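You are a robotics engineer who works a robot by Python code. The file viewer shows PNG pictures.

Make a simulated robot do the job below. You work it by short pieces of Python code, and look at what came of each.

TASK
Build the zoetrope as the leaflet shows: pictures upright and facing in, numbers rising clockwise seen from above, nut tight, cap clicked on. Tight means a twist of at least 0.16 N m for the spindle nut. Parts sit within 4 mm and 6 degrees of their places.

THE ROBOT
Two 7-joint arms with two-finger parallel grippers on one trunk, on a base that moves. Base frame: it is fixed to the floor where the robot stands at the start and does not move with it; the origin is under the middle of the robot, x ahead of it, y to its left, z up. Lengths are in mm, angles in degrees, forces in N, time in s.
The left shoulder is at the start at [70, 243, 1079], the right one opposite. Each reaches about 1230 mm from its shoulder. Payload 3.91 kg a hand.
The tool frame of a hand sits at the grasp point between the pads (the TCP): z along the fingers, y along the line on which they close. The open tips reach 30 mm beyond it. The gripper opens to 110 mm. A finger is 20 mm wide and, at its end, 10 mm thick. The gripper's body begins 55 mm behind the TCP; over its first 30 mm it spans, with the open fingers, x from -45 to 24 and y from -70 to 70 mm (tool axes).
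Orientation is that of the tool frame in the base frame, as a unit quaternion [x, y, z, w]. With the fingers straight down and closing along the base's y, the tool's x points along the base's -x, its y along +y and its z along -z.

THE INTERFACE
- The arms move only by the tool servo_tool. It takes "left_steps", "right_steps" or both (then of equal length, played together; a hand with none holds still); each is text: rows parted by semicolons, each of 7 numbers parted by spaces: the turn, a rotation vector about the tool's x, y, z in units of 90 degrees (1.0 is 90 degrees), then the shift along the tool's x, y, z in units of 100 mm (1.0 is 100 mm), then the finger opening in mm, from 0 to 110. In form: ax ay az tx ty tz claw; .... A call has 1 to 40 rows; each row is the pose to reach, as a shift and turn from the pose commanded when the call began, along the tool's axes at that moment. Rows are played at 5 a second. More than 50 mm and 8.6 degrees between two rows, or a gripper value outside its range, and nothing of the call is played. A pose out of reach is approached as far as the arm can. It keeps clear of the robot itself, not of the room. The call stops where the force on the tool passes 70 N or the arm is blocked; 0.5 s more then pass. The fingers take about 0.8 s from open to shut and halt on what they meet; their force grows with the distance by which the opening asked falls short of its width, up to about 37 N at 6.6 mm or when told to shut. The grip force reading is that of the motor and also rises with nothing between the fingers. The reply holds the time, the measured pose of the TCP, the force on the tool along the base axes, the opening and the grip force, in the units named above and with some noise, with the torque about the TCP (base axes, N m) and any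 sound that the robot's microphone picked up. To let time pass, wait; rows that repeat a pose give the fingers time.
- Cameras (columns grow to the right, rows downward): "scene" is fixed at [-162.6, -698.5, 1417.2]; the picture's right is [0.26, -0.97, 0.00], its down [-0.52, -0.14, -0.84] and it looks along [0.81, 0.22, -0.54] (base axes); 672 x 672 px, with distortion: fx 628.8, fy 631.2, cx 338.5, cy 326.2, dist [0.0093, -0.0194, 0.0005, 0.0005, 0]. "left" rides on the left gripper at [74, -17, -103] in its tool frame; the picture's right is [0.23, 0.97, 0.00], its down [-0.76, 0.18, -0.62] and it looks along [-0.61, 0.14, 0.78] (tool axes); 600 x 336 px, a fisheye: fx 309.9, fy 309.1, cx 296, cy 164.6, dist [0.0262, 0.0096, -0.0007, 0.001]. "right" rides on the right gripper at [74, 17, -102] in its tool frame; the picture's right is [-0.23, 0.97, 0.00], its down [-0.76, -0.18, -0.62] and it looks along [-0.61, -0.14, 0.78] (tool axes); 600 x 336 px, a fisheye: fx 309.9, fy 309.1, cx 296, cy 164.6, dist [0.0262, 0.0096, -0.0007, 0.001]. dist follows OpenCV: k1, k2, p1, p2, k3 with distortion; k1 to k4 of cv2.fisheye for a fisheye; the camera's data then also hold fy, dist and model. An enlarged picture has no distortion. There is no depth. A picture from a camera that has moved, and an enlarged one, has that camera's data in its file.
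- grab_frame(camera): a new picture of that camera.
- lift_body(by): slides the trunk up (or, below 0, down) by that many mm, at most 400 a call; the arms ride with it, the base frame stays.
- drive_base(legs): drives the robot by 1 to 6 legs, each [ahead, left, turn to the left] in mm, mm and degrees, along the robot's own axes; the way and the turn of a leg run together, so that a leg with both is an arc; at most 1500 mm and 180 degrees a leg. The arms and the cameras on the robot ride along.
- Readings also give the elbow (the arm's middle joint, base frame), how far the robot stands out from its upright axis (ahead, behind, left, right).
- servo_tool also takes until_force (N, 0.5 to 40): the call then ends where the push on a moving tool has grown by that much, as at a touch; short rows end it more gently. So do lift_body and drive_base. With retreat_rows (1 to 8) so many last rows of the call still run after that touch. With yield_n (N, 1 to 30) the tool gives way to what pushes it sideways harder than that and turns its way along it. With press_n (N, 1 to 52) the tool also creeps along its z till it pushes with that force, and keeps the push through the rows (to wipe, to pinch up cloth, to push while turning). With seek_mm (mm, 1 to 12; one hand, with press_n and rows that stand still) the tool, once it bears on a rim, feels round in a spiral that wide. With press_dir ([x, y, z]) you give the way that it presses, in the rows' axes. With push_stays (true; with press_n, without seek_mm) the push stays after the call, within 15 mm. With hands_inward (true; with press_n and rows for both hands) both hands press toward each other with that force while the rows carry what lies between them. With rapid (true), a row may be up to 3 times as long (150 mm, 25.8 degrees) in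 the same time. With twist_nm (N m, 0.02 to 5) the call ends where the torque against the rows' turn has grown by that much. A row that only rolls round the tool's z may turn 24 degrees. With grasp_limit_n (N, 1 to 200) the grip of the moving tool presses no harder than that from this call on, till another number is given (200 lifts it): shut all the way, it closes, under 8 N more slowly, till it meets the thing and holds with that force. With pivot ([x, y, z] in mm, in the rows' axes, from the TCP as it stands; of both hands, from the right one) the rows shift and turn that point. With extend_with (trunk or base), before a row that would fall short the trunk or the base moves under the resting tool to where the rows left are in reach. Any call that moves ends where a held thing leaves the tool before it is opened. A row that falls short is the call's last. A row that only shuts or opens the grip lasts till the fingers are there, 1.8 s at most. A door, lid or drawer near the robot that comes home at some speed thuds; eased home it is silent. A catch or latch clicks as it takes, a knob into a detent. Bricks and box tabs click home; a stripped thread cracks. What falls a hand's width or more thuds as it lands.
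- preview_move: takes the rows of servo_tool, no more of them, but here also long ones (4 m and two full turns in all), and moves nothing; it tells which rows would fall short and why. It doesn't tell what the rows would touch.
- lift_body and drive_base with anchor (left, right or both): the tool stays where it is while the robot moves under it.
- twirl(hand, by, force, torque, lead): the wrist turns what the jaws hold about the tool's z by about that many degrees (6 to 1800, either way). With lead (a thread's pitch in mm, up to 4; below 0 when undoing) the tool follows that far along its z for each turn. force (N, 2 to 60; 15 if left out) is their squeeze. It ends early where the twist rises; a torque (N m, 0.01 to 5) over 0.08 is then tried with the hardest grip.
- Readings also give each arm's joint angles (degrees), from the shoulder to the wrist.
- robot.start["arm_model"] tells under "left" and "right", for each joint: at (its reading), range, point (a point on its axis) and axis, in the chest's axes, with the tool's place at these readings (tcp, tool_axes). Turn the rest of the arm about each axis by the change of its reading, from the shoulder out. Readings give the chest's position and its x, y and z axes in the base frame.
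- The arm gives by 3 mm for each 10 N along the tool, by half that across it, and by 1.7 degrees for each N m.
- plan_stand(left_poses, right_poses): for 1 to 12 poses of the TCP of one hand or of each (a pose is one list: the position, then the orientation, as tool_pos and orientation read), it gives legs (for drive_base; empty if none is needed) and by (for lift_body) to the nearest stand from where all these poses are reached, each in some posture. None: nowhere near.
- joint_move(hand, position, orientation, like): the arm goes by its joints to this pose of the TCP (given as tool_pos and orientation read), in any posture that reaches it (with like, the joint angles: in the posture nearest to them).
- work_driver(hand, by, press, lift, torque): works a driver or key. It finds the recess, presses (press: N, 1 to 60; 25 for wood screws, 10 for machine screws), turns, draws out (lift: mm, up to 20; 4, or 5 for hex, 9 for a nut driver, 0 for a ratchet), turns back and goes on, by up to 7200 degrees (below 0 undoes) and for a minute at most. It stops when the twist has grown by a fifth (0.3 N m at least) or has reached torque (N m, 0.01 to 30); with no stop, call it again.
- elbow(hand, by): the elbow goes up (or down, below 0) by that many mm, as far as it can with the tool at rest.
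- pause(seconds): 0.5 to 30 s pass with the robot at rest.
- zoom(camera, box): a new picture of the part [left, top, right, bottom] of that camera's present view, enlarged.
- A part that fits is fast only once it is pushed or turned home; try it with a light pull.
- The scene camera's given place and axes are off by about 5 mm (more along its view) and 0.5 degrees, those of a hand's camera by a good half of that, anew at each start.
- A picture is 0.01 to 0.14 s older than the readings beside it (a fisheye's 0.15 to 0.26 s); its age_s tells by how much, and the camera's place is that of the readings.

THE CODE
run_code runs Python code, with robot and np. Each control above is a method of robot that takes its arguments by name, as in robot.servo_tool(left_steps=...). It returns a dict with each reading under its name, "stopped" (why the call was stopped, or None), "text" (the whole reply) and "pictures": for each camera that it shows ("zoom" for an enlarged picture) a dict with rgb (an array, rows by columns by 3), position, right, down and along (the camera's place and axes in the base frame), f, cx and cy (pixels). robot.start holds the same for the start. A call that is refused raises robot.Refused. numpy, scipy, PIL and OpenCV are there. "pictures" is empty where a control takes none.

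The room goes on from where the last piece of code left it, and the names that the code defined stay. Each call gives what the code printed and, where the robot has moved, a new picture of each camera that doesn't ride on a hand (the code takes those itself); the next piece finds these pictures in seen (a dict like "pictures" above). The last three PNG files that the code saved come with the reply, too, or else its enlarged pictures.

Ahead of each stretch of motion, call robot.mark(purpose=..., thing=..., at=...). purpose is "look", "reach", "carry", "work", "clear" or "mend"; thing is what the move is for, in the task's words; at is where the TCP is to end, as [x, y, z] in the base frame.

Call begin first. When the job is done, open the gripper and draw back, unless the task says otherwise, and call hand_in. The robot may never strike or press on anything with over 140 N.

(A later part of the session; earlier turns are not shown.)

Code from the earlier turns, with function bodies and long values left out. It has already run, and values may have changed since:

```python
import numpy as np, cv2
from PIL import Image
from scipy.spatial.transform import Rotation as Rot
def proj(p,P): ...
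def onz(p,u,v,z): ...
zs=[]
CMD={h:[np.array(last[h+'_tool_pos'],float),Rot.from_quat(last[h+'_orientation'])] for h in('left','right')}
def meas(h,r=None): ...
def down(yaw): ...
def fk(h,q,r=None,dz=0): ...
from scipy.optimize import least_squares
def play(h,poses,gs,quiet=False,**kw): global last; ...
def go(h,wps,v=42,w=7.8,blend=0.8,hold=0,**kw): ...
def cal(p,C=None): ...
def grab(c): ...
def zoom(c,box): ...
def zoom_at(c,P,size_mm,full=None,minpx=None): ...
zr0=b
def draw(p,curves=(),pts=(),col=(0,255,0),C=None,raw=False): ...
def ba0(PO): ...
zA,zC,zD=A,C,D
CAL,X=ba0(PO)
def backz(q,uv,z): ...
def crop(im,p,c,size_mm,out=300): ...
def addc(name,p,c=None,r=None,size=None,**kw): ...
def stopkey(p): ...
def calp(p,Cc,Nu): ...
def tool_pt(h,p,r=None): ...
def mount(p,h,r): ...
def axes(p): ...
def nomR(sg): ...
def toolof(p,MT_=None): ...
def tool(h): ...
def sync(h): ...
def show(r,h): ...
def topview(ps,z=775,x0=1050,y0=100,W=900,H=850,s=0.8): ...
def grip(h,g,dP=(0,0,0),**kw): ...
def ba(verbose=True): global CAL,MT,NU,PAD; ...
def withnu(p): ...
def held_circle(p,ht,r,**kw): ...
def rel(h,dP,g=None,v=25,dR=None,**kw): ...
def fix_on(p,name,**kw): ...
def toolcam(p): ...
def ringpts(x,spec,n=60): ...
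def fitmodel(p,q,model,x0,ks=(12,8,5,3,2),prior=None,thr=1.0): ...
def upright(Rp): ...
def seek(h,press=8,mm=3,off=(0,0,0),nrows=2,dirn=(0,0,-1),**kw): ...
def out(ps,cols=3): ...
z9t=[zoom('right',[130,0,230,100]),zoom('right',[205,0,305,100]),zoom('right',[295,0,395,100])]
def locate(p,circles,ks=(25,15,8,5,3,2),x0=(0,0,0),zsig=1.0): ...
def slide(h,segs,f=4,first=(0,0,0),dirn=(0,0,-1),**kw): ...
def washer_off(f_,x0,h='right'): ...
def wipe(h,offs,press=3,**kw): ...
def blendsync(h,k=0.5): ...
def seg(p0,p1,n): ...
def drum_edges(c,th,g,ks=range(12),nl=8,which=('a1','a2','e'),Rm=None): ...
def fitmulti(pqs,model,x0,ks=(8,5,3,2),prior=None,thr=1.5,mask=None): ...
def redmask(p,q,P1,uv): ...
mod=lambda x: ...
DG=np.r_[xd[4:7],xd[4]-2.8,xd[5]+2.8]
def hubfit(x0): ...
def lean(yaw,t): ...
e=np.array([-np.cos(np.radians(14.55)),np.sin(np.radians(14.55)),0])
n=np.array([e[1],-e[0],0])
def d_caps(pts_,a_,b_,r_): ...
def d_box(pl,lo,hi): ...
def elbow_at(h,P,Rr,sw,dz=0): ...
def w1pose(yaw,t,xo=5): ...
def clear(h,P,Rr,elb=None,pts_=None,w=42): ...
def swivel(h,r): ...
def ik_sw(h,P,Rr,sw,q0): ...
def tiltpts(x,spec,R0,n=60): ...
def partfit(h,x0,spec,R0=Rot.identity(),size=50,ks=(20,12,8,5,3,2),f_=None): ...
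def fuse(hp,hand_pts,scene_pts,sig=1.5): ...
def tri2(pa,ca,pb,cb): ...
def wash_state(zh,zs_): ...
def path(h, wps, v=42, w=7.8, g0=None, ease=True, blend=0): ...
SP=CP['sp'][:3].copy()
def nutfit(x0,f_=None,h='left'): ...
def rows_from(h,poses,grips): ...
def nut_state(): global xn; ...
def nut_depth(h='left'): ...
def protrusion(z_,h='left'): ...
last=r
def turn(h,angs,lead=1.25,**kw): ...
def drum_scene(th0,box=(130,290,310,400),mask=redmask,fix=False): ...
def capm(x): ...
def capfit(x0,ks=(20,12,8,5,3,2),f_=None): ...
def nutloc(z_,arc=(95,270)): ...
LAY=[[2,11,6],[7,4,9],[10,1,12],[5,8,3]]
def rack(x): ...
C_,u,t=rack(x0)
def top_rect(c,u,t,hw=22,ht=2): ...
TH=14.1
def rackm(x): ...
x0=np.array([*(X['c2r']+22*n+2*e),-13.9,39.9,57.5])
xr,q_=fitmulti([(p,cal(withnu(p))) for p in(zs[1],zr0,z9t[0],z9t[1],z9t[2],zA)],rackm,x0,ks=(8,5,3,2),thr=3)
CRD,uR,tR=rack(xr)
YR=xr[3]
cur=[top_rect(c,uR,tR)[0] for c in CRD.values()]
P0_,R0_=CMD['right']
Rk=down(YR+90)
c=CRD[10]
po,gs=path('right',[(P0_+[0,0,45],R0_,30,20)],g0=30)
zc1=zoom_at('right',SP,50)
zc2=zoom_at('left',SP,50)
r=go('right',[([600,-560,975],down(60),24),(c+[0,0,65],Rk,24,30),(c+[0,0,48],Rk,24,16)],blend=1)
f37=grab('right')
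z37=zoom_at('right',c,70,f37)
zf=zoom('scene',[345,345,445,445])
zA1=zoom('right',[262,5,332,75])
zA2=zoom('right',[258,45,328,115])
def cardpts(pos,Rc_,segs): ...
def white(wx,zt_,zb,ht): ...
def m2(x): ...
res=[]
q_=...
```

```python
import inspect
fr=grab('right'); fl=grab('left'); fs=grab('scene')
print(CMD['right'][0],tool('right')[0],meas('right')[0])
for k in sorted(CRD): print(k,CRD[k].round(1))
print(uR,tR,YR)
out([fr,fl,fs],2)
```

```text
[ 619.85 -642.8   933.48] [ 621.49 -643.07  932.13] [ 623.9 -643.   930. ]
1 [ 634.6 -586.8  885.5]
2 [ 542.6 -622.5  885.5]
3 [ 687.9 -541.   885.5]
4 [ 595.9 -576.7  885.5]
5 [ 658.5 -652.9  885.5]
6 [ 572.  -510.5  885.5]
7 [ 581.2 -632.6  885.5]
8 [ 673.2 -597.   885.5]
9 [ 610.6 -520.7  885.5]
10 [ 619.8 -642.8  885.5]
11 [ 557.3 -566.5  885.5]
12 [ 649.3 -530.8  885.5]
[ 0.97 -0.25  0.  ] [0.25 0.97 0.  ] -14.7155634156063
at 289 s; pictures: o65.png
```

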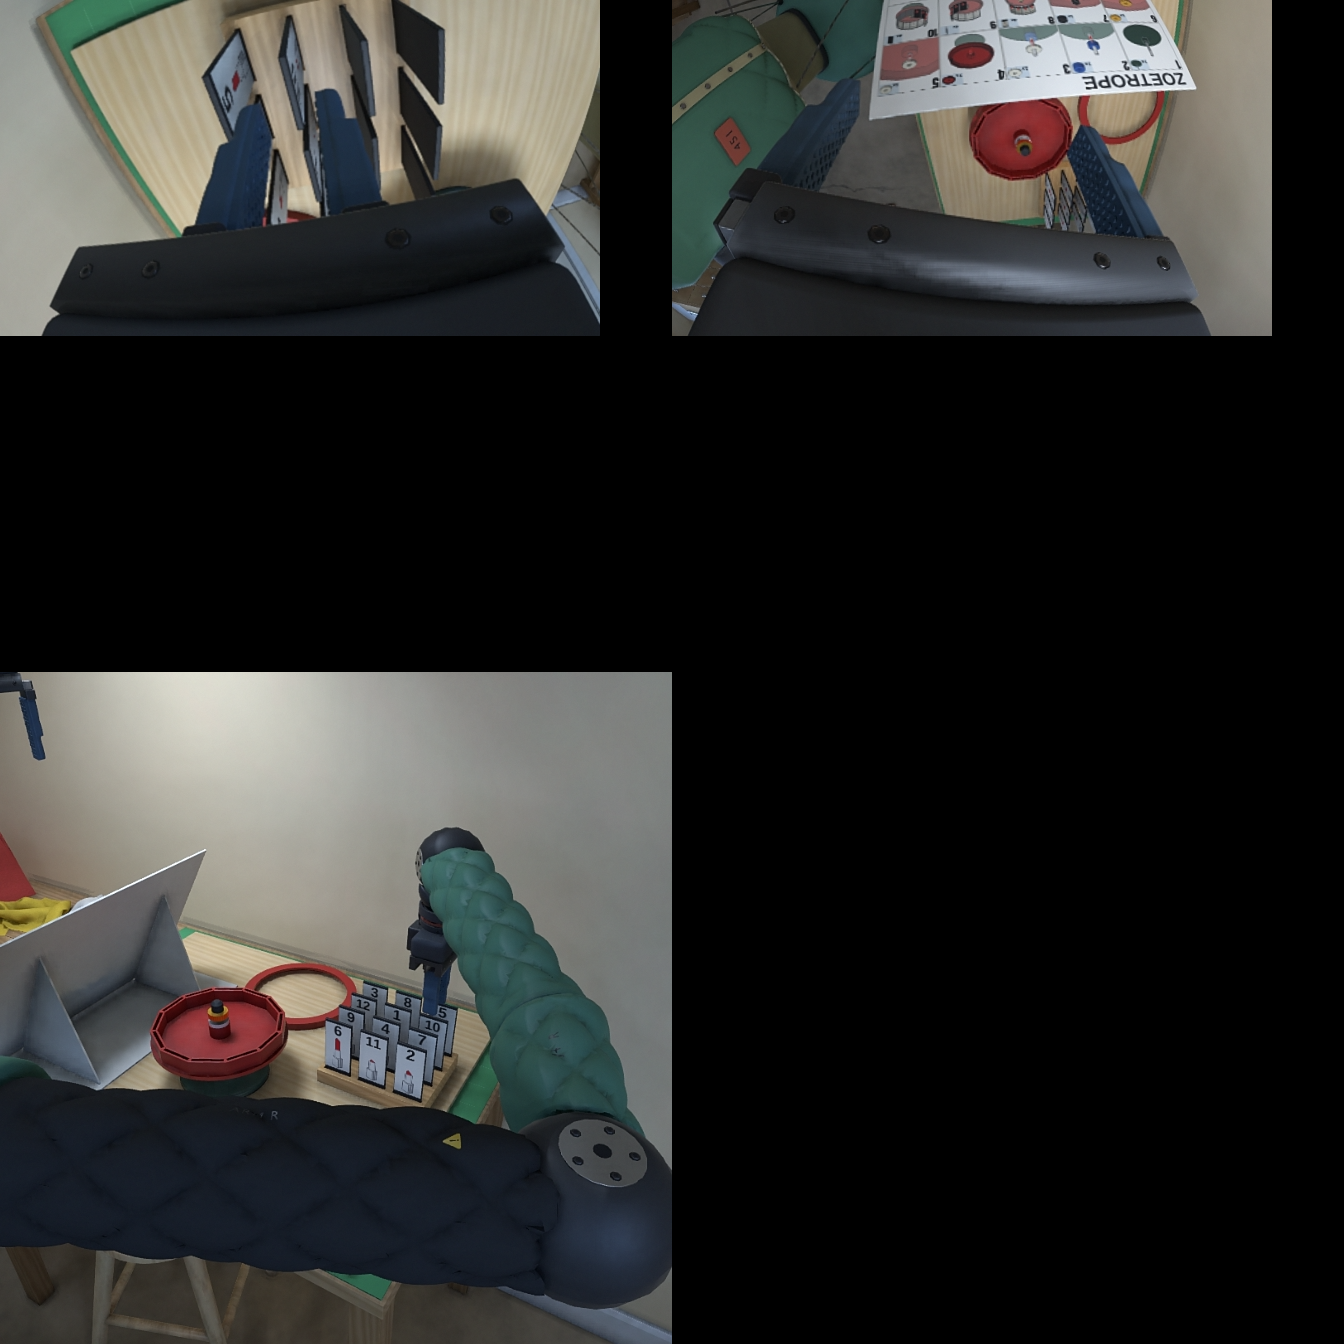

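```python
xd,zd=drum_scene(TH)
zr=zoom('right',[220,0,380,160])
P,Rr=toolof(zr)
print('card in tool',Rr.inv().apply(CRD[10]-P))
Rc=down(YR+90)
c1=cardpts(CRD[10],Rc,white(21,3.9,84,2)+[((-22,2,0),(22,2,0),10),((-22,-2,0),(22,-2,0),10),((22,-2,0),(22,2,0),3)])[0]
out([draw(zr,[c1]),draw(zd,[drum_edges([xd[0],xd[1],870.2],xd[2],DG)[0]])],2)
```

```text
drum [ 547.52 -331.96   14.1 ] (0.31, 264, 264)
card in tool [ 0.54  1.54 46.65]
at 289 s; pictures: o66.png
```

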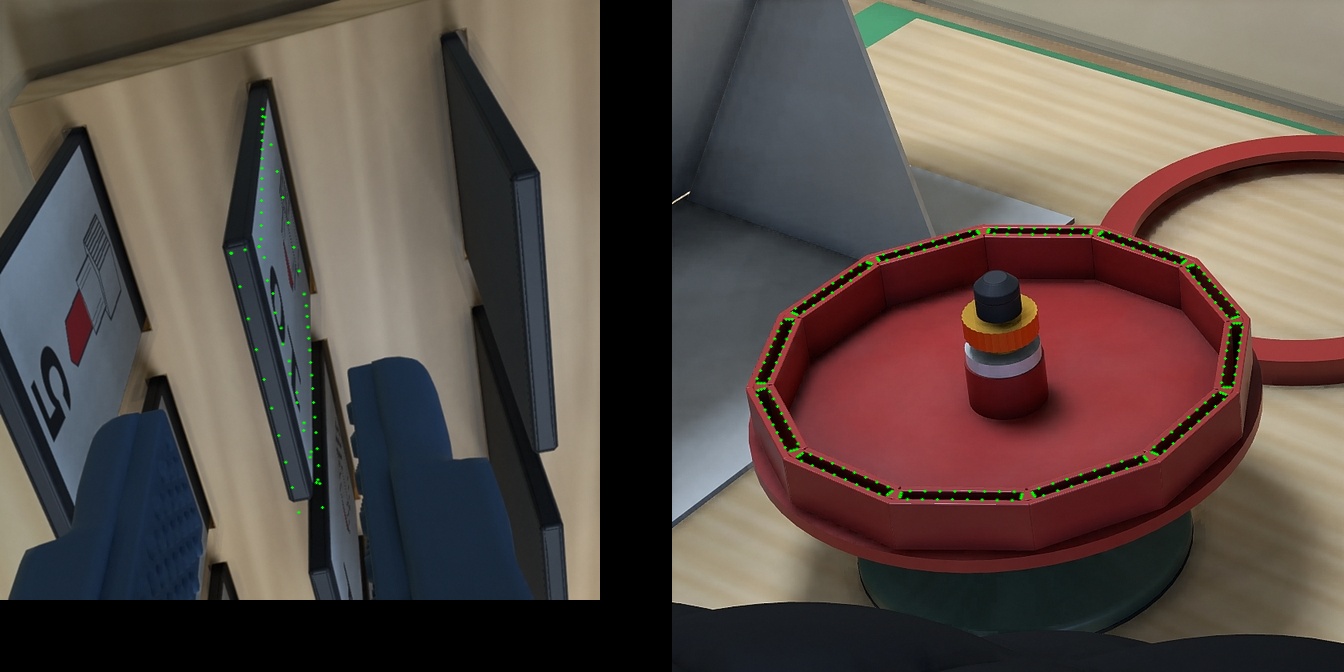

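```python
HW,HT=21.75,1.9
def card_segs(hw=HW,ht=HT,L=88):
    return [((-hw+2,ht,0),(hw-2,ht,0),10),((-hw+2,-ht,0),(hw-2,-ht,0),10),((hw,-ht+.5,0),(hw,ht-.5,0),3),
            ((-hw,-ht,4),(-hw,-ht,L),14),((-21,ht,6),(-21,ht,82),14),((-19,ht,84),(0,ht,84),5)]
def card_model(x,segs):
    return cardpts(np.array(x[:3]),Rot.from_euler('xyz',x[3:6],degrees=True),segs)
q=toolcam(zr)
# silhouette: in this view the camera stands at +x,+y of the card
segsv=[((-HW+2,-HT,0),(HW-2,-HT,0),10),((HW,-HT+.5,0),(HW,HT-.5,0),3),((-HW,HT,30),(-HW,HT,86),10),((HW,-HT,4),(HW,-HT,86),0)]
print(q['position'])
for t in [(-HW,-HT,0),(-HW,HT,0),(HW,HT,0),(HW,-HT,0),(-HW,HT,88),(-HW,-HT,88),(HW,HT,88)]:
    print(t,proj(q,np.array(t)+[0.5,1.54,46.65]).round(0))
im=cv2.resize(zr['rgb'][50:550,180:380],None,fx=3,fy=3,interpolation=cv2.INTER_CUBIC); im=np.clip((im/255.)**0.6*255,0,255).astype(np.uint8)
out([im],1)
```

```text
[ 69.35  16.79 -96.67]
(-21.75, -1.9, 0) [[299. 511.]]
(-21.75, 1.9, 0) [[322. 507.]]
(21.75, 1.9, 0) [[258. 248.]]
(21.75, -1.9, 0) [[231. 254.]]
(-21.75, 1.9, 88) [[307. 301.]]
(-21.75, -1.9, 88) [[291. 305.]]
(21.75, 1.9, 88) [[263. 101.]]
at 289 s; pictures: o67.png
```

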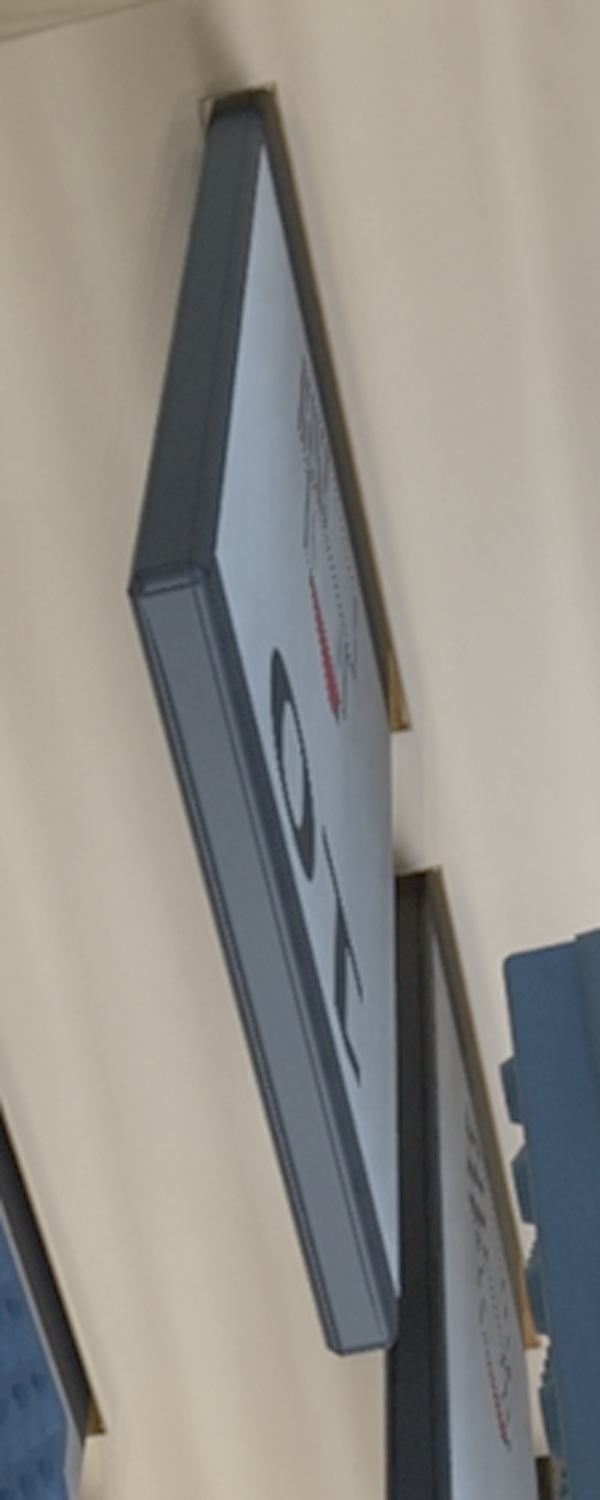

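```python
def px(X,Y): return [180+X/3-1/3,50+Y/3-1/3]
def f(x):
    hw,ht=x[6:8]
    M=np.array([(hw,-ht,.2),(hw,ht,.2),(-hw,-ht,.2),(-hw,ht,.2),(21,ht,3.9),(21,ht,84),(-21,ht,3.9)])
    U=np.array([px(128,588),px(213,570),px(325,1358),px(400,1345),px(217,556),px(263,147),px(400,1295)])
    Pw=np.array(x[:3])+Rot.from_euler('xyz',x[3:6],degrees=True).apply(M)
    return np.r_[(proj(q,Pw)-U).ravel(),(x[2]-47)/1.0,x[4]/.5]
s=least_squares(f,[0,0,47,0,0,0,21.75,1.9]); print(s.x.round(2),s.fun.round(1))
x=s.x; Rc_=Rot.from_euler('xyz',x[3:6],degrees=True)
for L in (0,90,97,107): print(L,(x[:3]+Rc_.apply([0,0,L])).round(2))
for zz in (135,140,145):
    print(zz,[onz(q,*px(*u),zz).round(1) for u in [(197,100),(275,82),(412,730)]])
```

```text
[ 1.7   0.41 47.56 -1.4   0.34  0.46 21.64  2.07] [-0.6  0.1 -0.1 -0.3  0.7 -0.3  0.2 -0.4  0.6 -0.2  0.   0.1 -0.8  1.1  0.6  0.7]
0 [ 1.7   0.41 47.56]
90 [  2.23   2.61 137.53]
97 [  2.27   2.78 144.53]
107 [  2.32   3.02 154.53]
135 [array([ 26.3,   0.8, 135. ]), array([ 26.2,   6.2, 135. ]), array([-19.9,   6. , 135. ])]
140 [array([ 25.4,   0.5, 140. ]), array([ 25.2,   6. , 140. ]), array([-21.9,   5.8, 140. ])]
145 [array([ 24.4,   0.1, 145. ]), array([ 24.3,   5.8, 145. ]), array([-23.8,   5.5, 145. ])]
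at 289 s; pictures: none, as the robot has not moved
```

```python
h='right'; Rk=down(YR+90)
P0=CMD[h][0].copy(); Pg=P0+[-2.8,-1.0,-47.5]
robot.mark(purpose='reach',thing='card 10',at=Pg.tolist())
r=go(h,[(P0+[-2.8,-1.0,-18],Rk,24,20),(Pg,Rk,24,18)])
r=grip(h,0)
fg=grab(h); zg=zoom(h,[200,40,400,240])
out([fg,zg],2)
```

```text
right t 290.5 pos [ 617.41 -644.29  884.92] err [ 0.36 -0.49 -1.06] roterr [ 0.39 -0.03  0.23] F [0.4, 0.1, 0.4]  T [0.03, -0.01, 0.04] w 24.1 gf 0.0 stop None 
right t 291.2 pos [ 617.28 -644.89  886.17] err [ 0.23 -1.1   0.2 ] roterr [0.13 0.03 0.17] F [-1.0, -0.4, 0.4] [-0.28, -0.04, -0.13] T [0.0, 0.09, -0.01] w 2.9 gf 37.3 stop None
at 291 s; pictures: scene, o68.png
```

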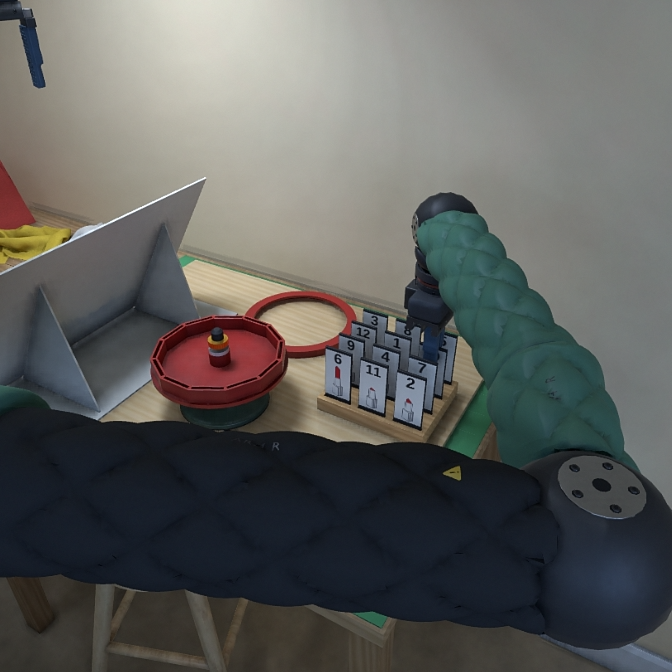

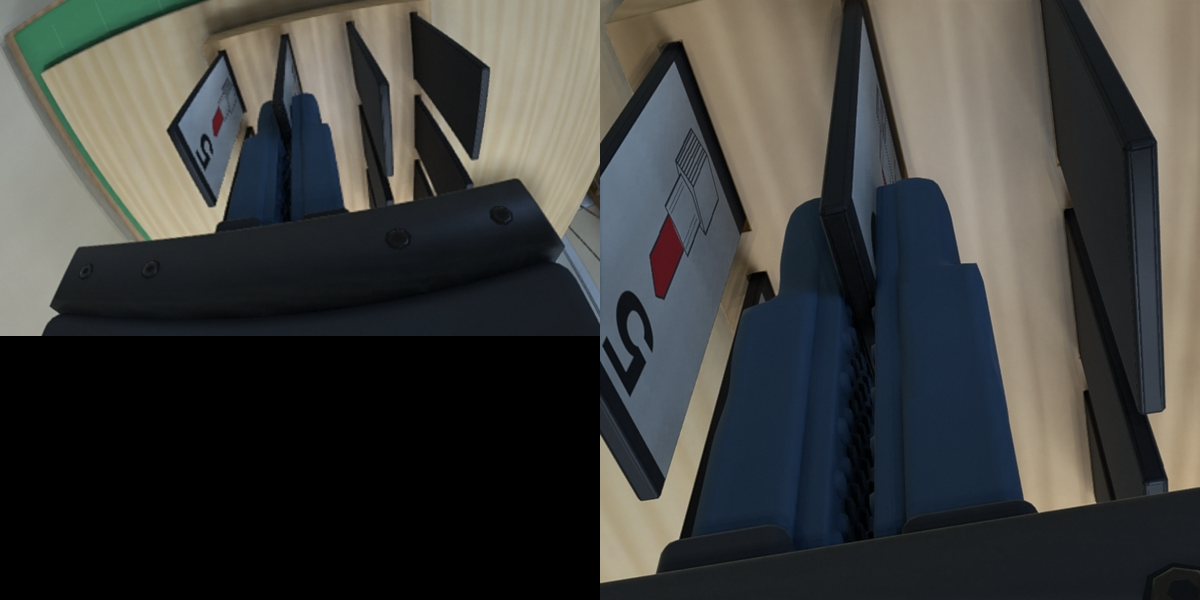

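```python
DC=np.array([547.55,-331.95]); ZS=870.2; AP=91.76; CL=108.; HW,HT=21.65,2.0
INRACK=set(CRD)-{10}; INDRUM={}
def slotpos(th,z=ZS): return np.array([DC[0]+AP*np.cos(np.radians(th)),DC[1]+AP*np.sin(np.radians(th)),z])
CPTS=np.array([(x,y,z) for x in np.linspace(-HW,HW,5) for y in(-HT,HT) for z in np.r_[np.linspace(0,CL,10)]])
def cardclear(poses,skip=0):
    o=[]
    for P,Rr in poses:
        W=P+Rr.apply(CPTS); d=[999]
        for k in INRACK: d.append(d_box(Rk.inv().apply(W-CRD[k]),[-HW,-3.5,0],[HW,3.5,CL]))
        for k,th in INDRUM.items(): d.append(d_box(down(th+90).inv().apply(W-slotpos(th,848+CL)),[-HW,-HT,0],[HW,HT,CL]))
        d.append(d_box(W-SP,[-20,-20,-60],[20,20,9]))
        o.append(round(float(min(d))))
    return o
th=344.1; Rs=down(th+90); P0=CMD[h][0].copy(); Ph=slotpos(th,ZS+CL+14)
wps=[(P0+[0,0,25],Rk,0,12),(P0+[0,0,140],Rk,0,32),(Ph+[0,0,32],Rs,0,38),(Ph,Rs,0,14)]
po,gs=path(h,wps,blend=0.8); print(len(po)); print(np.array([p[0] for p in po]).round(0).tolist()); print(cardclear(po))
print(robot.preview_move(right_steps=rows_from(h,po,gs))['text'][:600])
```

```text
18
[[617.0, -644.0, 890.0], [617.0, -644.0, 900.0], [617.0, -644.0, 916.0], [617.0, -644.0, 941.0], [617.0, -644.0, 972.0], [617.0, -644.0, 1002.0], [618.0, -631.0, 1022.0], [620.0, -601.0, 1026.0], [622.0, -565.0, 1025.0], [625.0, -529.0, 1025.0], [627.0, -493.0, 1025.0], [629.0, -457.0, 1025.0], [632.0, -421.0, 1025.0], [634.0, -386.0, 1024.0], [635.0, -362.0, 1020.0], [636.0, -357.0, 1008.0], [636.0, -357.0, 996.0], [636.0, -357.0, 992.0]]
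[16, 16, 16, 16, 16, 18, 28, 33, 34, 33, 32, 39, 66, 71, 66, 65, 65, 65]
every row is in reach
at 291 s; pictures: scene
```

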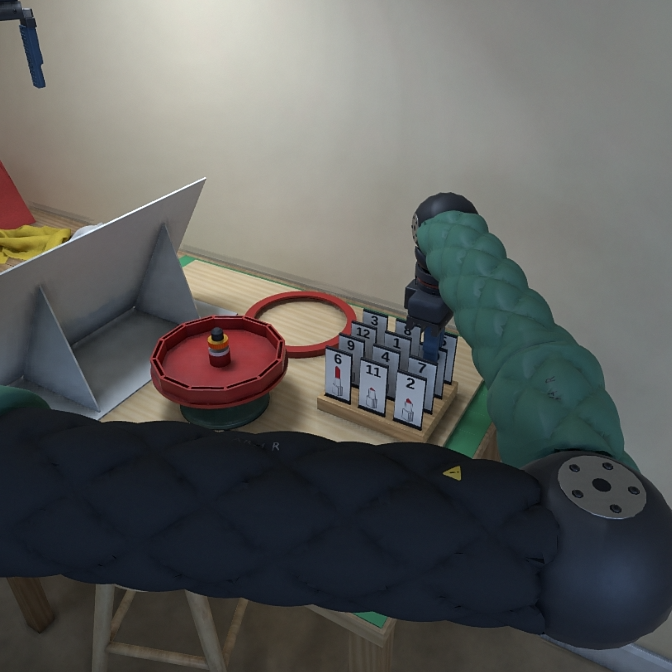

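```python
robot.mark(purpose='carry',thing='card 10',at=slotpos(th,848+CL).tolist())
r=play(h,po,gs)
print(r['right_joint angles'],r['right_elbow'])
fh=grab(h); zh=zoom(h,[240,0,340,100]); zh2=zoom(h,[200,0,480,280]); zs=zoom('scene',[200,250,330,380])
out([fh,zh,zh2,zs],2)
```

```text
right t 295.2 pos [ 635.18 -358.35  993.49] err [-0.62 -1.26  1.29] roterr [0.39 0.01 0.34] F [-0.5, -0.1, -0.2]  T [-0.01, -0.01, 0.02] w 2.9 gf 37.0 stop None 
[95.7, 68.0, -84.4, 120.7, 97.4, -98.0, -21.1] [306.9, -727.7, 1110.0]
at 295 s; pictures: scene, o69.png
```

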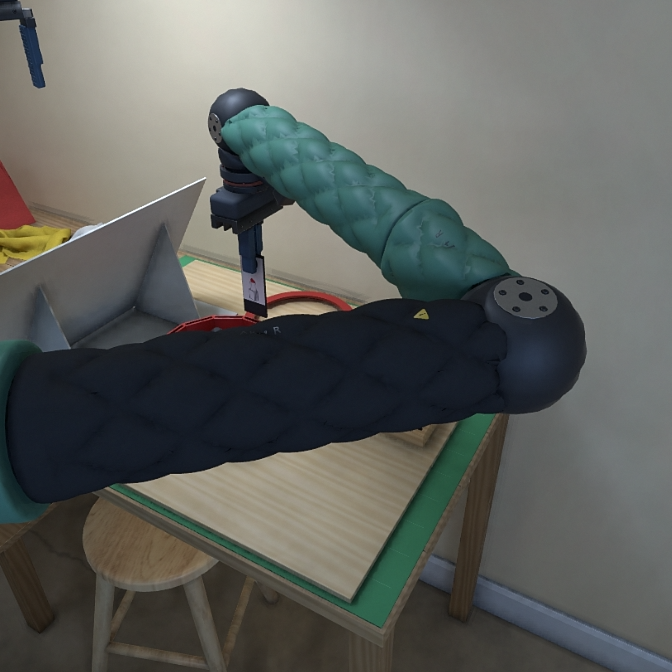

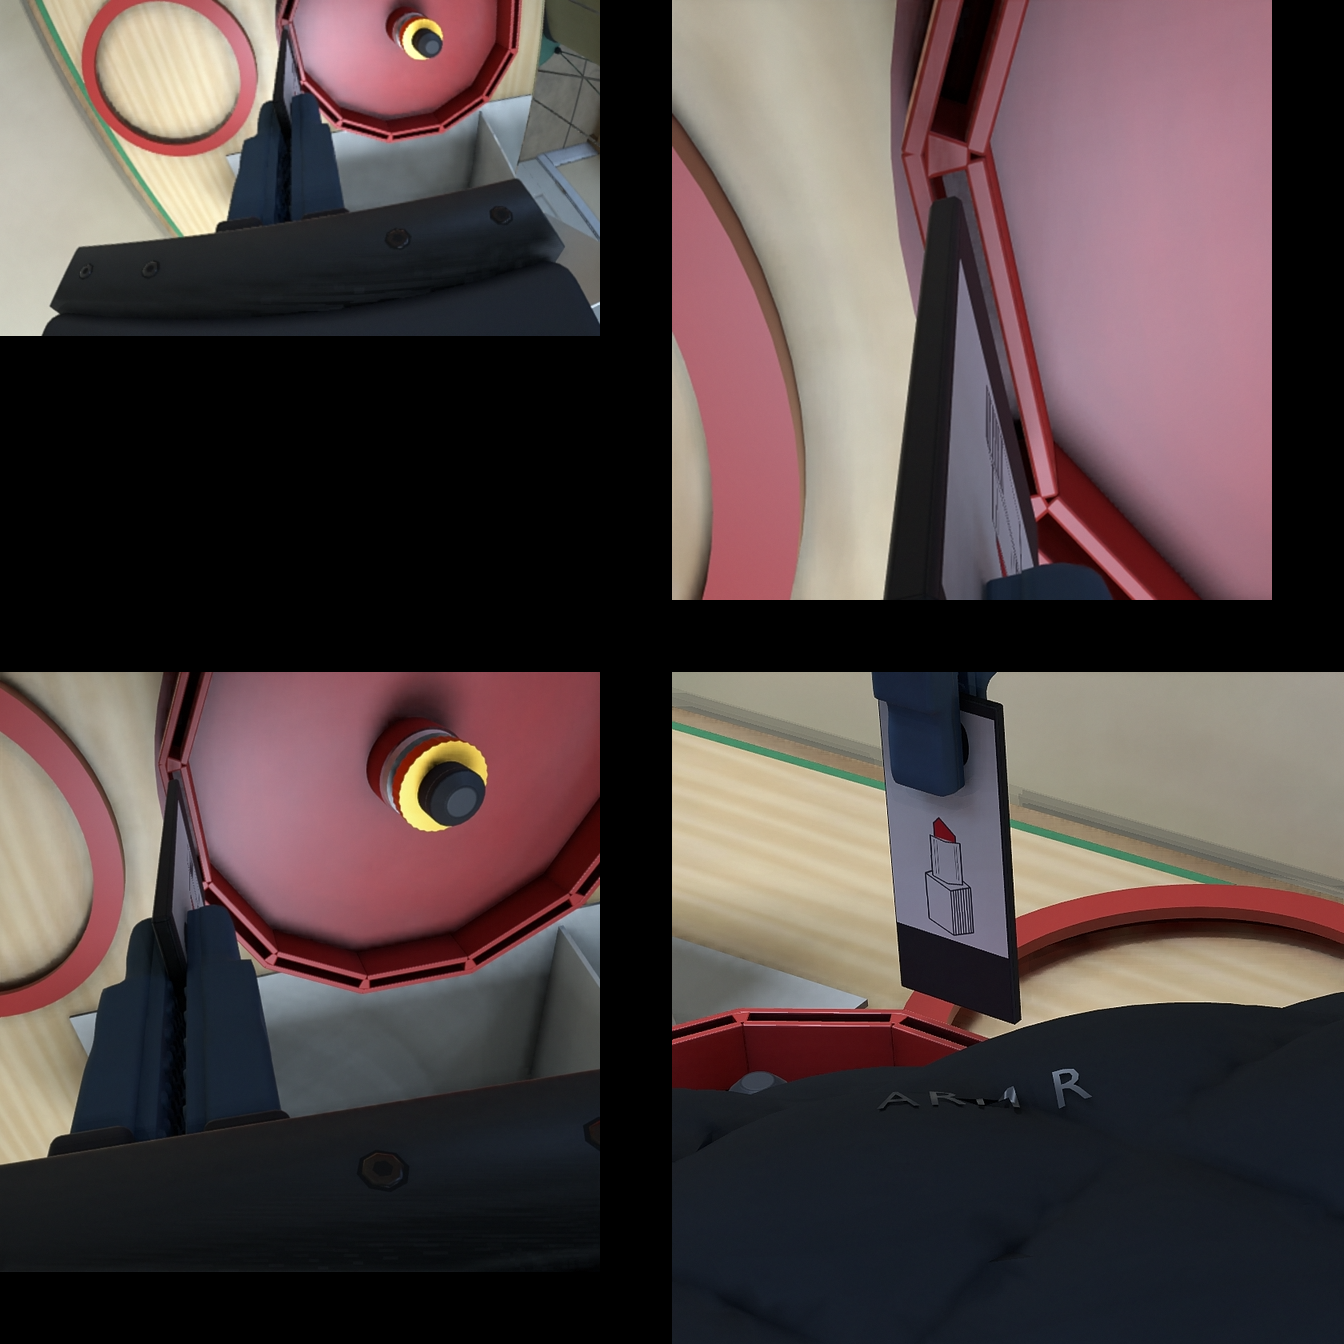

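```python
# card length from the scene picture
P,Rr=toolof(zh)
def mS(x): return cardpts(P+np.array(x[:3]),Rr*Rot.from_euler('y',x[4],degrees=True),[((21,HT,6),(21,HT,82),12),((-21,HT,20),(-21,HT,82),12),((-19,HT,84),(19,HT,84),8),((12,HT,3.9),(20,HT,3.9),4),((-19,HT,x[3]),(19,HT,x[3]),10)])
x,q_=fitmodel(zs,cal(zs),mS,[0,0,0,108,0],ks=(14,8,5,3,2),prior=lambda y:np.array([(np.array(y[:3])@cal(zs)['along'])/.3])); print('scene card',x,q_)
imS=draw(zs,[mS(x)[0]])
BOX=[[240,0,340,100],[250,60,350,160],[330,50,450,170],[430,0,550,120]]
zz=[zoom(h,b) for b in BOX]; qq=[toolcam(z_) for z_ in zz]
def csegs(cl): return [((HW-.5,-HT,4),(HW-.5,-HT,cl-3),20),((21,HT,6),(21,HT,82),16),((-21,HT,66),(-21,HT,82),5),((-19,HT,84),(19,HT,84),8),
   ((-HW+3,HT,cl-.5),(HW-2,HT,cl-.5),10),((HW,-1.2,cl-.5),(HW,1.2,cl-.5),4),((12,HT,3.9),(20,HT,3.9),4),((12,-HT,.5),(20,-HT,.5),4)]
def mC(x): return cardpts(np.array(x[:3]),Rot.from_euler('xyz',x[3:6],degrees=True),csegs(x[6]))
xc,q_=fitmulti(list(zip(zz[:2],qq[:2])),mC,[0,0,0,0,0,0,x[3]+.5],ks=(12,8,5,3,2),thr=.6,prior=lambda y:np.array([y[1]/1.,y[3]/1,y[5]/1,(y[6]-x[3]-.5)/.5])); print('card',xc.round(2),q_)
out([imS,draw(qq[0],[mC(xc)[0]],raw=True),draw(qq[1],[mC(xc)[0]],raw=True)],3)
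```

```text
scene card [ -0.69  -1.22  -1.48 107.17  -0.29] (0.47, 45, 46)
card [  2.01   0.3   -0.86  -0.04  -0.27   0.27 106.73] (0.39, 93, 96)
at 295 s; pictures: o70.png
```

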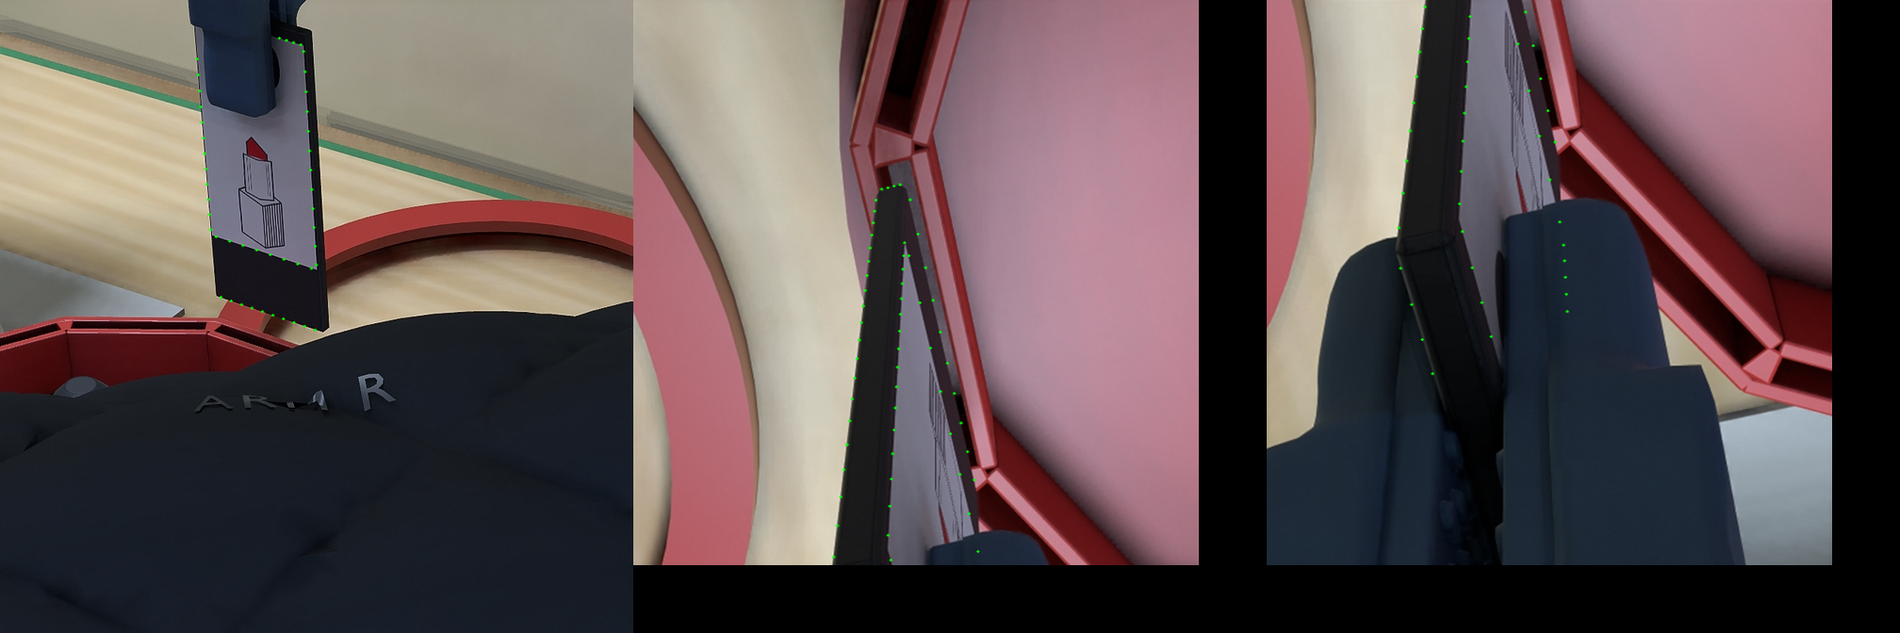

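```python
CL=107.
print(DG)
from scipy.ndimage import map_coordinates
def rectify(p,q,org,Rm,xr,yr,s=20):
    xs=np.arange(xr[0],xr[1],1/s); ys=np.arange(yr[0],yr[1],1/s); X,Y=np.meshgrid(xs,ys)
    uv=proj(q,org+Rm.apply(np.c_[X.ravel(),Y.ravel(),0*X.ravel()]))
    return cv2.remap(p['rgb'],uv[:,0].reshape(X.shape).astype(np.float32),uv[:,1].reshape(X.shape).astype(np.float32),cv2.INTER_CUBIC)
# slot frame: origin at the slot's top centre, axes like the tool's (y toward the drum's middle, z down)
def drum_local(x,g=None,ks=range(12),nl=10,which=('a1','a2')):
    g=g or DG
    A1,A2=drum_edges([0,0,0],-90,g,ks=ks,nl=nl,which=which); Rm=Rot.from_euler('xyz',x[3:6],degrees=True); o=np.array([0,AP,0])
    return np.array(x[:3])+Rm.apply(A1+o),np.array(x[:3])+Rm.apply(A2+o)
def card_poly(q,xc):
    C=np.array([(sx*HW,sy*HT,z) for sx in(-1,1) for sy in(-1,1) for z in(0,CL)])
    return cv2.convexHull(proj(q,np.array(xc[:3])+Rot.from_euler('xyz',xc[3:6],degrees=True).apply(C)).astype(np.float32))
FING=np.array([(sx*11,sy*15,z) for sx in(-1,1) for sy in(-1,1) for z in(-20,31)])
def mk_mask(xc):
    def m(p,q,P1,uv):
        ok=np.ones(len(uv),bool)
        for poly,mg in((card_poly(q,xc),5),(cv2.convexHull(proj(q,FING).astype(np.float32)),8)):
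            ok&=np.array([cv2.pointPolygonTest(poly,(float(u),float(v)),True)<-mg for u,v in uv])
        return ok
    return m
P,Rr=toolof(zz[0]); x0=np.r_[Rr.inv().apply(slotpos(th)-P),(Rr.inv()*down(th+90)).as_euler('xyz',degrees=True)]; print('expected',x0.round(2))
xs_,q_=fitmulti(list(zip(zz,qq)),lambda x:drum_local(x,which=('a1','a2','e')),x0,ks=(10,6,4,3),thr=1.5,mask=mk_mask(xc),prior=lambda y:np.r_[(y[3:5]-x0[3:5])/.2,(y[2]-x0[2])/1.]); print('slot',xs_.round(2),q_)
M=drum_local(xs_,which=('a1','a2','e'))[0]
rc=rectify(zz[0],qq[0],xs_[:3],Rot.from_euler('xyz',xs_[3:],degrees=True),(-32,32),(-10,12),s=19)
out([draw(q_,[M],raw=True) for q_ in qq],2); Image.fromarray(rc).save('rc.png')
```

```text
[89.34 94.18 22.29 86.54 96.98]
expected [ -0.58  -0.51 123.29   0.12   0.37   0.34]
slot [ -0.48   0.   123.42   0.3    0.34   0.39] (0.48, 189, 209)
at 295 s; pictures: o71.png, rc.png
```

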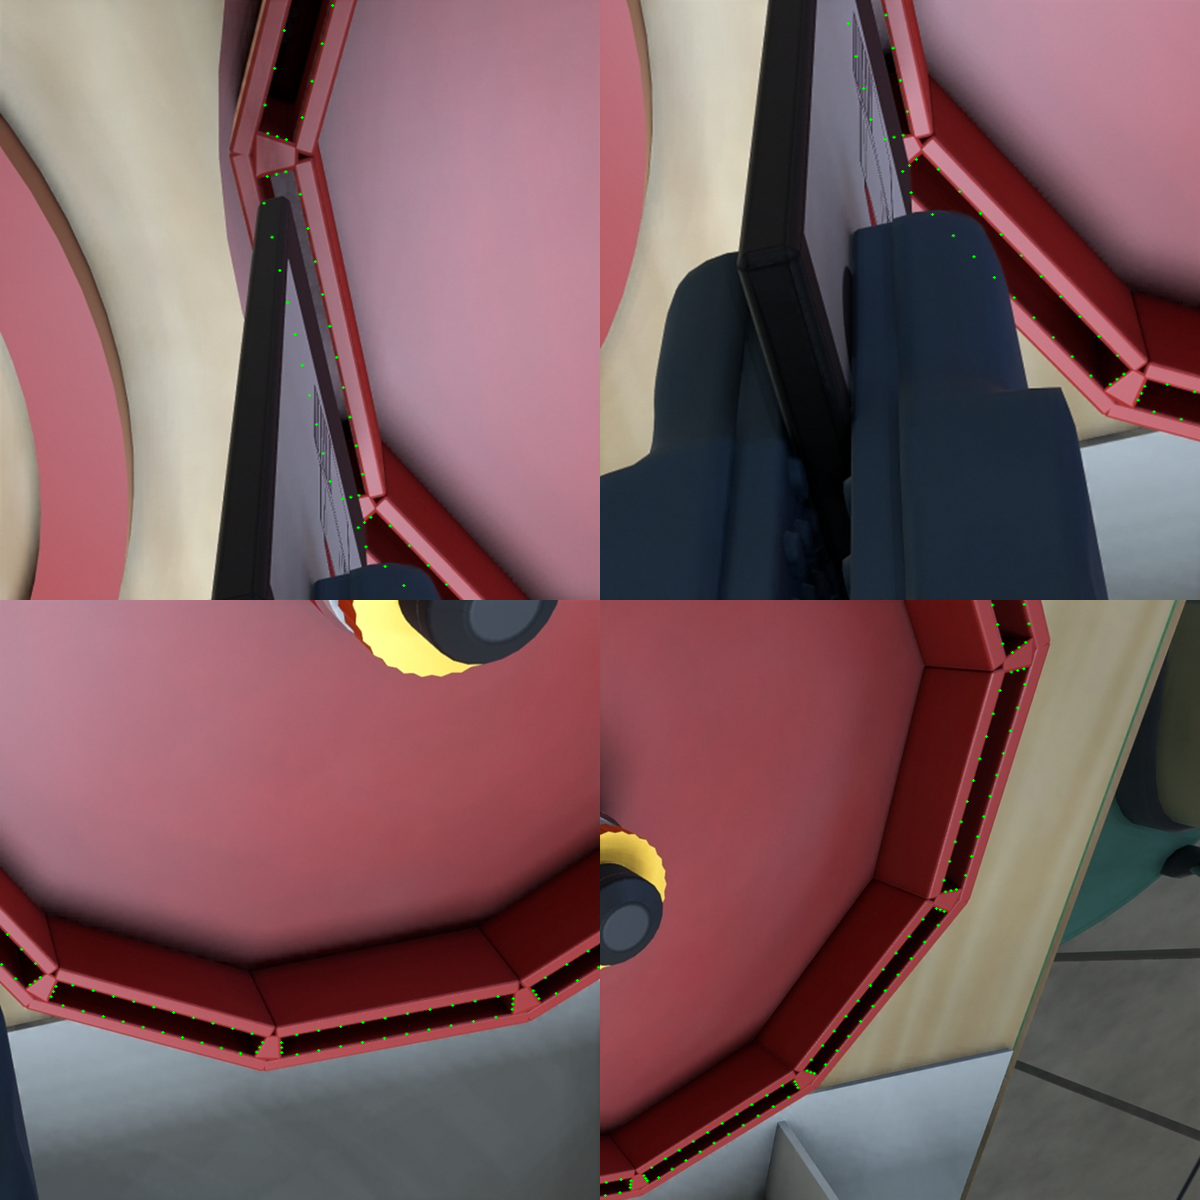

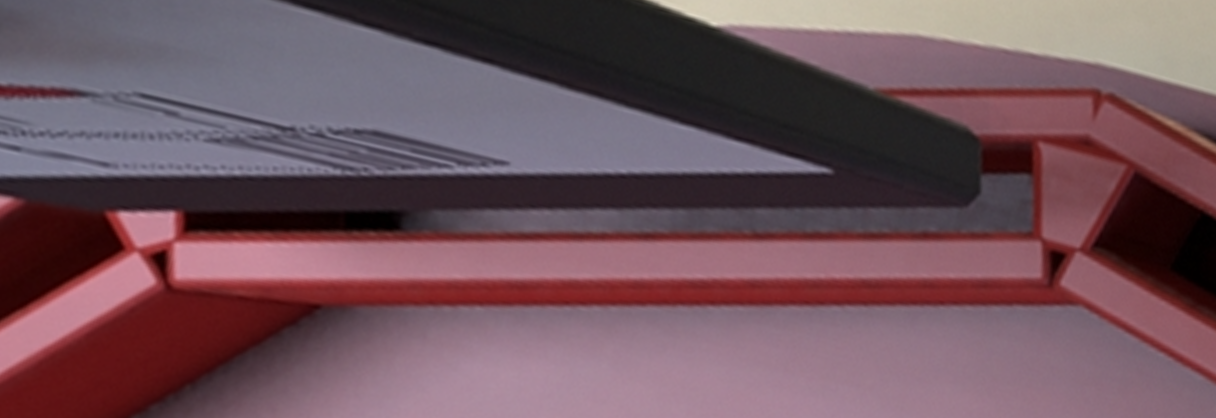

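```python
def mC(x): return cardpts(np.array(x[:3]),Rot.from_euler('xyz',x[3:6],degrees=True),csegs(CL))
ST={}
def measure(th,xc0=None,show_=True,nz=4):
    zz=[zoom(h,b) for b in BOX[:nz]]; qq=[toolcam(z_) for z_ in zz]
    xc0=np.array([0,.3,0,0,0,.2]) if xc0 is None else np.array(xc0[:6])
    xc,qc=fitmulti(list(zip(zz[:2],qq[:2])),mC,xc0,ks=(12,8,5,3,2),thr=.6,prior=lambda y:np.array([(y[1]-.3)/1.,y[3]/1,(y[5]-.2)/1]))
    P,Rr=toolof(zz[0]); x0=np.r_[Rr.inv().apply(slotpos(th)-P),(Rr.inv()*down(th+90)).as_euler('xyz',degrees=True)]
    xs,qs=fitmulti(list(zip(zz,qq)),lambda x:drum_local(x,which=('a1','a2','e')),x0+[0,.4,0,0,0,0],ks=(10,6,4,3),thr=1.5,mask=mk_mask(xc),prior=lambda y:np.r_[(y[3:5]-x0[3:5])/.2,(y[2]-x0[2])/1.])
    Rc=Rot.from_euler('xyz',xc[3:],degrees=True); Rm=Rot.from_euler('xyz',xs[3:],degrees=True)
    off=Rm.inv().apply(xc[:3]+Rc.apply([0,0,CL])-xs[:3]); dr=(Rm.inv()*Rc).as_rotvec(degrees=True)
    print('card',xc.round(2),qc,'slot',xs.round(2),qs,'exp',x0.round(1)); print('  card bottom in slot frame',off.round(2),'rot',dr.round(2))
    ST.update(xc=xc,xs=xs,off=off,dr=dr,zz=zz,qq=qq,Rw=Rr*Rm,tool=(P,Rr))
    if show_:
        M=drum_local(xs,which=('a1','a2','e'))[0]; rc=rectify(zz[0],qq[0],xs[:3],Rm,(-31.5,31.6),(-10,12),s=19)[:,:1200]
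        for yy in(-2.42,2.42): rc[int(round((yy+10)*19)),::12]=(0,255,0)
        for xx in(-22.3,22.3): rc[::12,int(round((xx+31.5)*19))]=(0,255,0)
        im=np.vstack([np.hstack([draw(qq[0],[M,mC(xc)[0]],raw=True),draw(qq[min(2,nz-1)],[M],raw=True)]),rc]); out([im],1)
    return off,dr
off=np.array([2.08,0.43,-17.3]); Rw=down(th+90)
dP=Rw.apply([-off[0],-off[1],0]); P0=CMD[h][0].copy()
r=go(h,[(P0+dP+[0,0,-7],Rs,0,7),(P0+dP+[0,0,-14.5],Rs,0,6)],blend=0.3)
off,dr=measure(th,xc)
```

```text
right t 296.5 pos [ 637.09 -355.4   978.12] err [ 0.31 -0.19  0.42] roterr [0.35 0.04 0.37] F [-0.5, 0.2, 0.5]  T [-0.01, 0.0, -0.03] w 2.9 gf 37.0 stop None 
card [ 2.03  0.34 -0.99 -0.03 -0.32  0.17] (0.36, 76, 85) slot [  1.76  -0.12 108.73   0.12   0.39   0.38] (0.47, 166, 176) exp [  2.6   0.5 107.9   0.1   0.3   0.4]
  card bottom in slot frame [-0.31  0.51 -2.73] rot [-0.15 -0.71 -0.21]
Traceback (most recent call last):
  File "code112", line 23, in <module>
    off,dr=measure(th,xc)
           ~~~~~~~^^^^^^^
  File "code112", line 18, in measure
    im=np.vstack([np.hstack([draw(qq[0],[M,mC(xc)[0]],raw=True),draw(qq[min(2,nz-1)],[M],raw=True)]),rc]); out([im],1)
ValueError: all the input array dimensions except for the concatenation axis must match exactly, but along dimension 1, the array at index 0 has size 1200 and the array at index 1 has size 1199
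at 296 s; pictures: scene, 600_zoom.png, 601_zoom.png, 602_zoom.png
```

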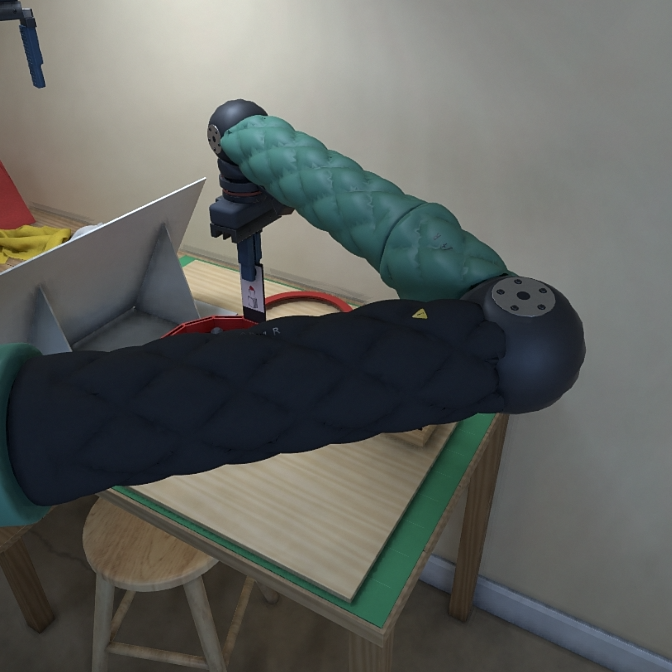

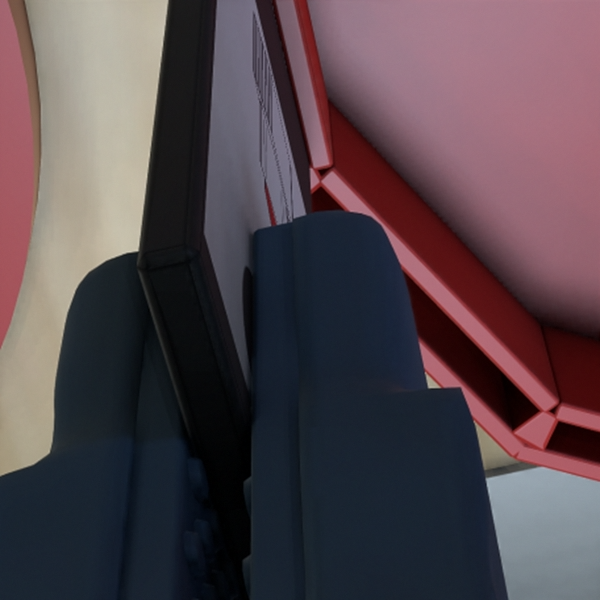

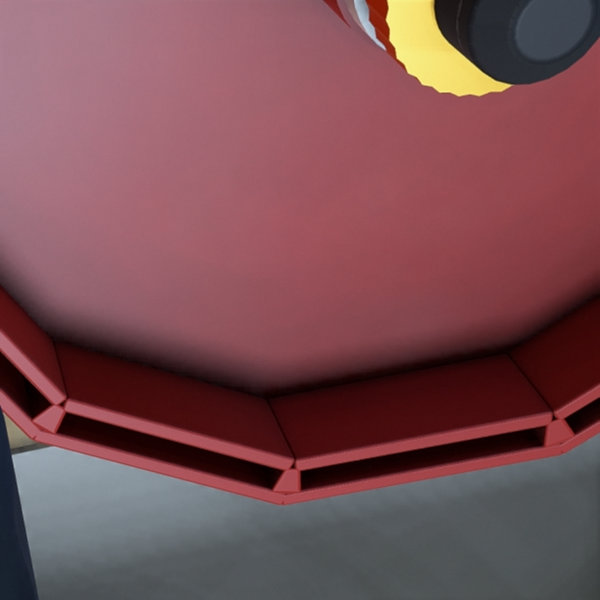

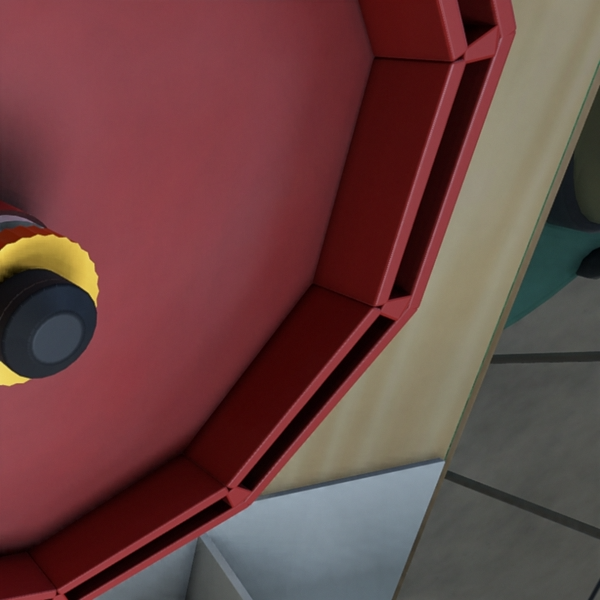

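```python
def showST(extra=()):
    zz,qq,xs,xc=ST['zz'],ST['qq'],ST['xs'],ST['xc']; Rm=Rot.from_euler('xyz',xs[3:],degrees=True)
    M=drum_local(xs,which=('a1','a2','e'))[0]; rc=rectify(zz[0],qq[0],xs[:3],Rm,(-31.5,32),(-10,12),s=19)[:,:1200].copy()
    for yy in(-2.42,2.42): rc[int(round((yy+10)*19)),::12]=(0,255,0)
    for xx in(-22.3,22.3): rc[::12,int(round((xx+31.5)*19))]=(0,255,0)
    im=np.vstack([np.hstack([draw(qq[0],[M,mC(xc)[0]],raw=True),draw(qq[min(2,len(qq)-1)],[M],raw=True)]),rc]); out([im],1)
_measure=measure
def measure(th,xc0=None,show_=True,nz=4):
    o=_measure(th,xc0,False,nz)
    if show_: showST()
    return o
off,dr=measure(th,xc)
```

```text
card [ 2.06  0.49 -1.23 -0.06 -0.29 -0.22] (0.47, 76, 89) slot [  1.77  -0.12 108.74   0.11   0.38   0.38] (0.47, 165, 176) exp [  2.6   0.5 107.9   0.1   0.3   0.4]
  card bottom in slot frame [-0.23  0.72 -2.97] rot [-0.17 -0.68 -0.6 ]
at 296 s; pictures: o72.png
```

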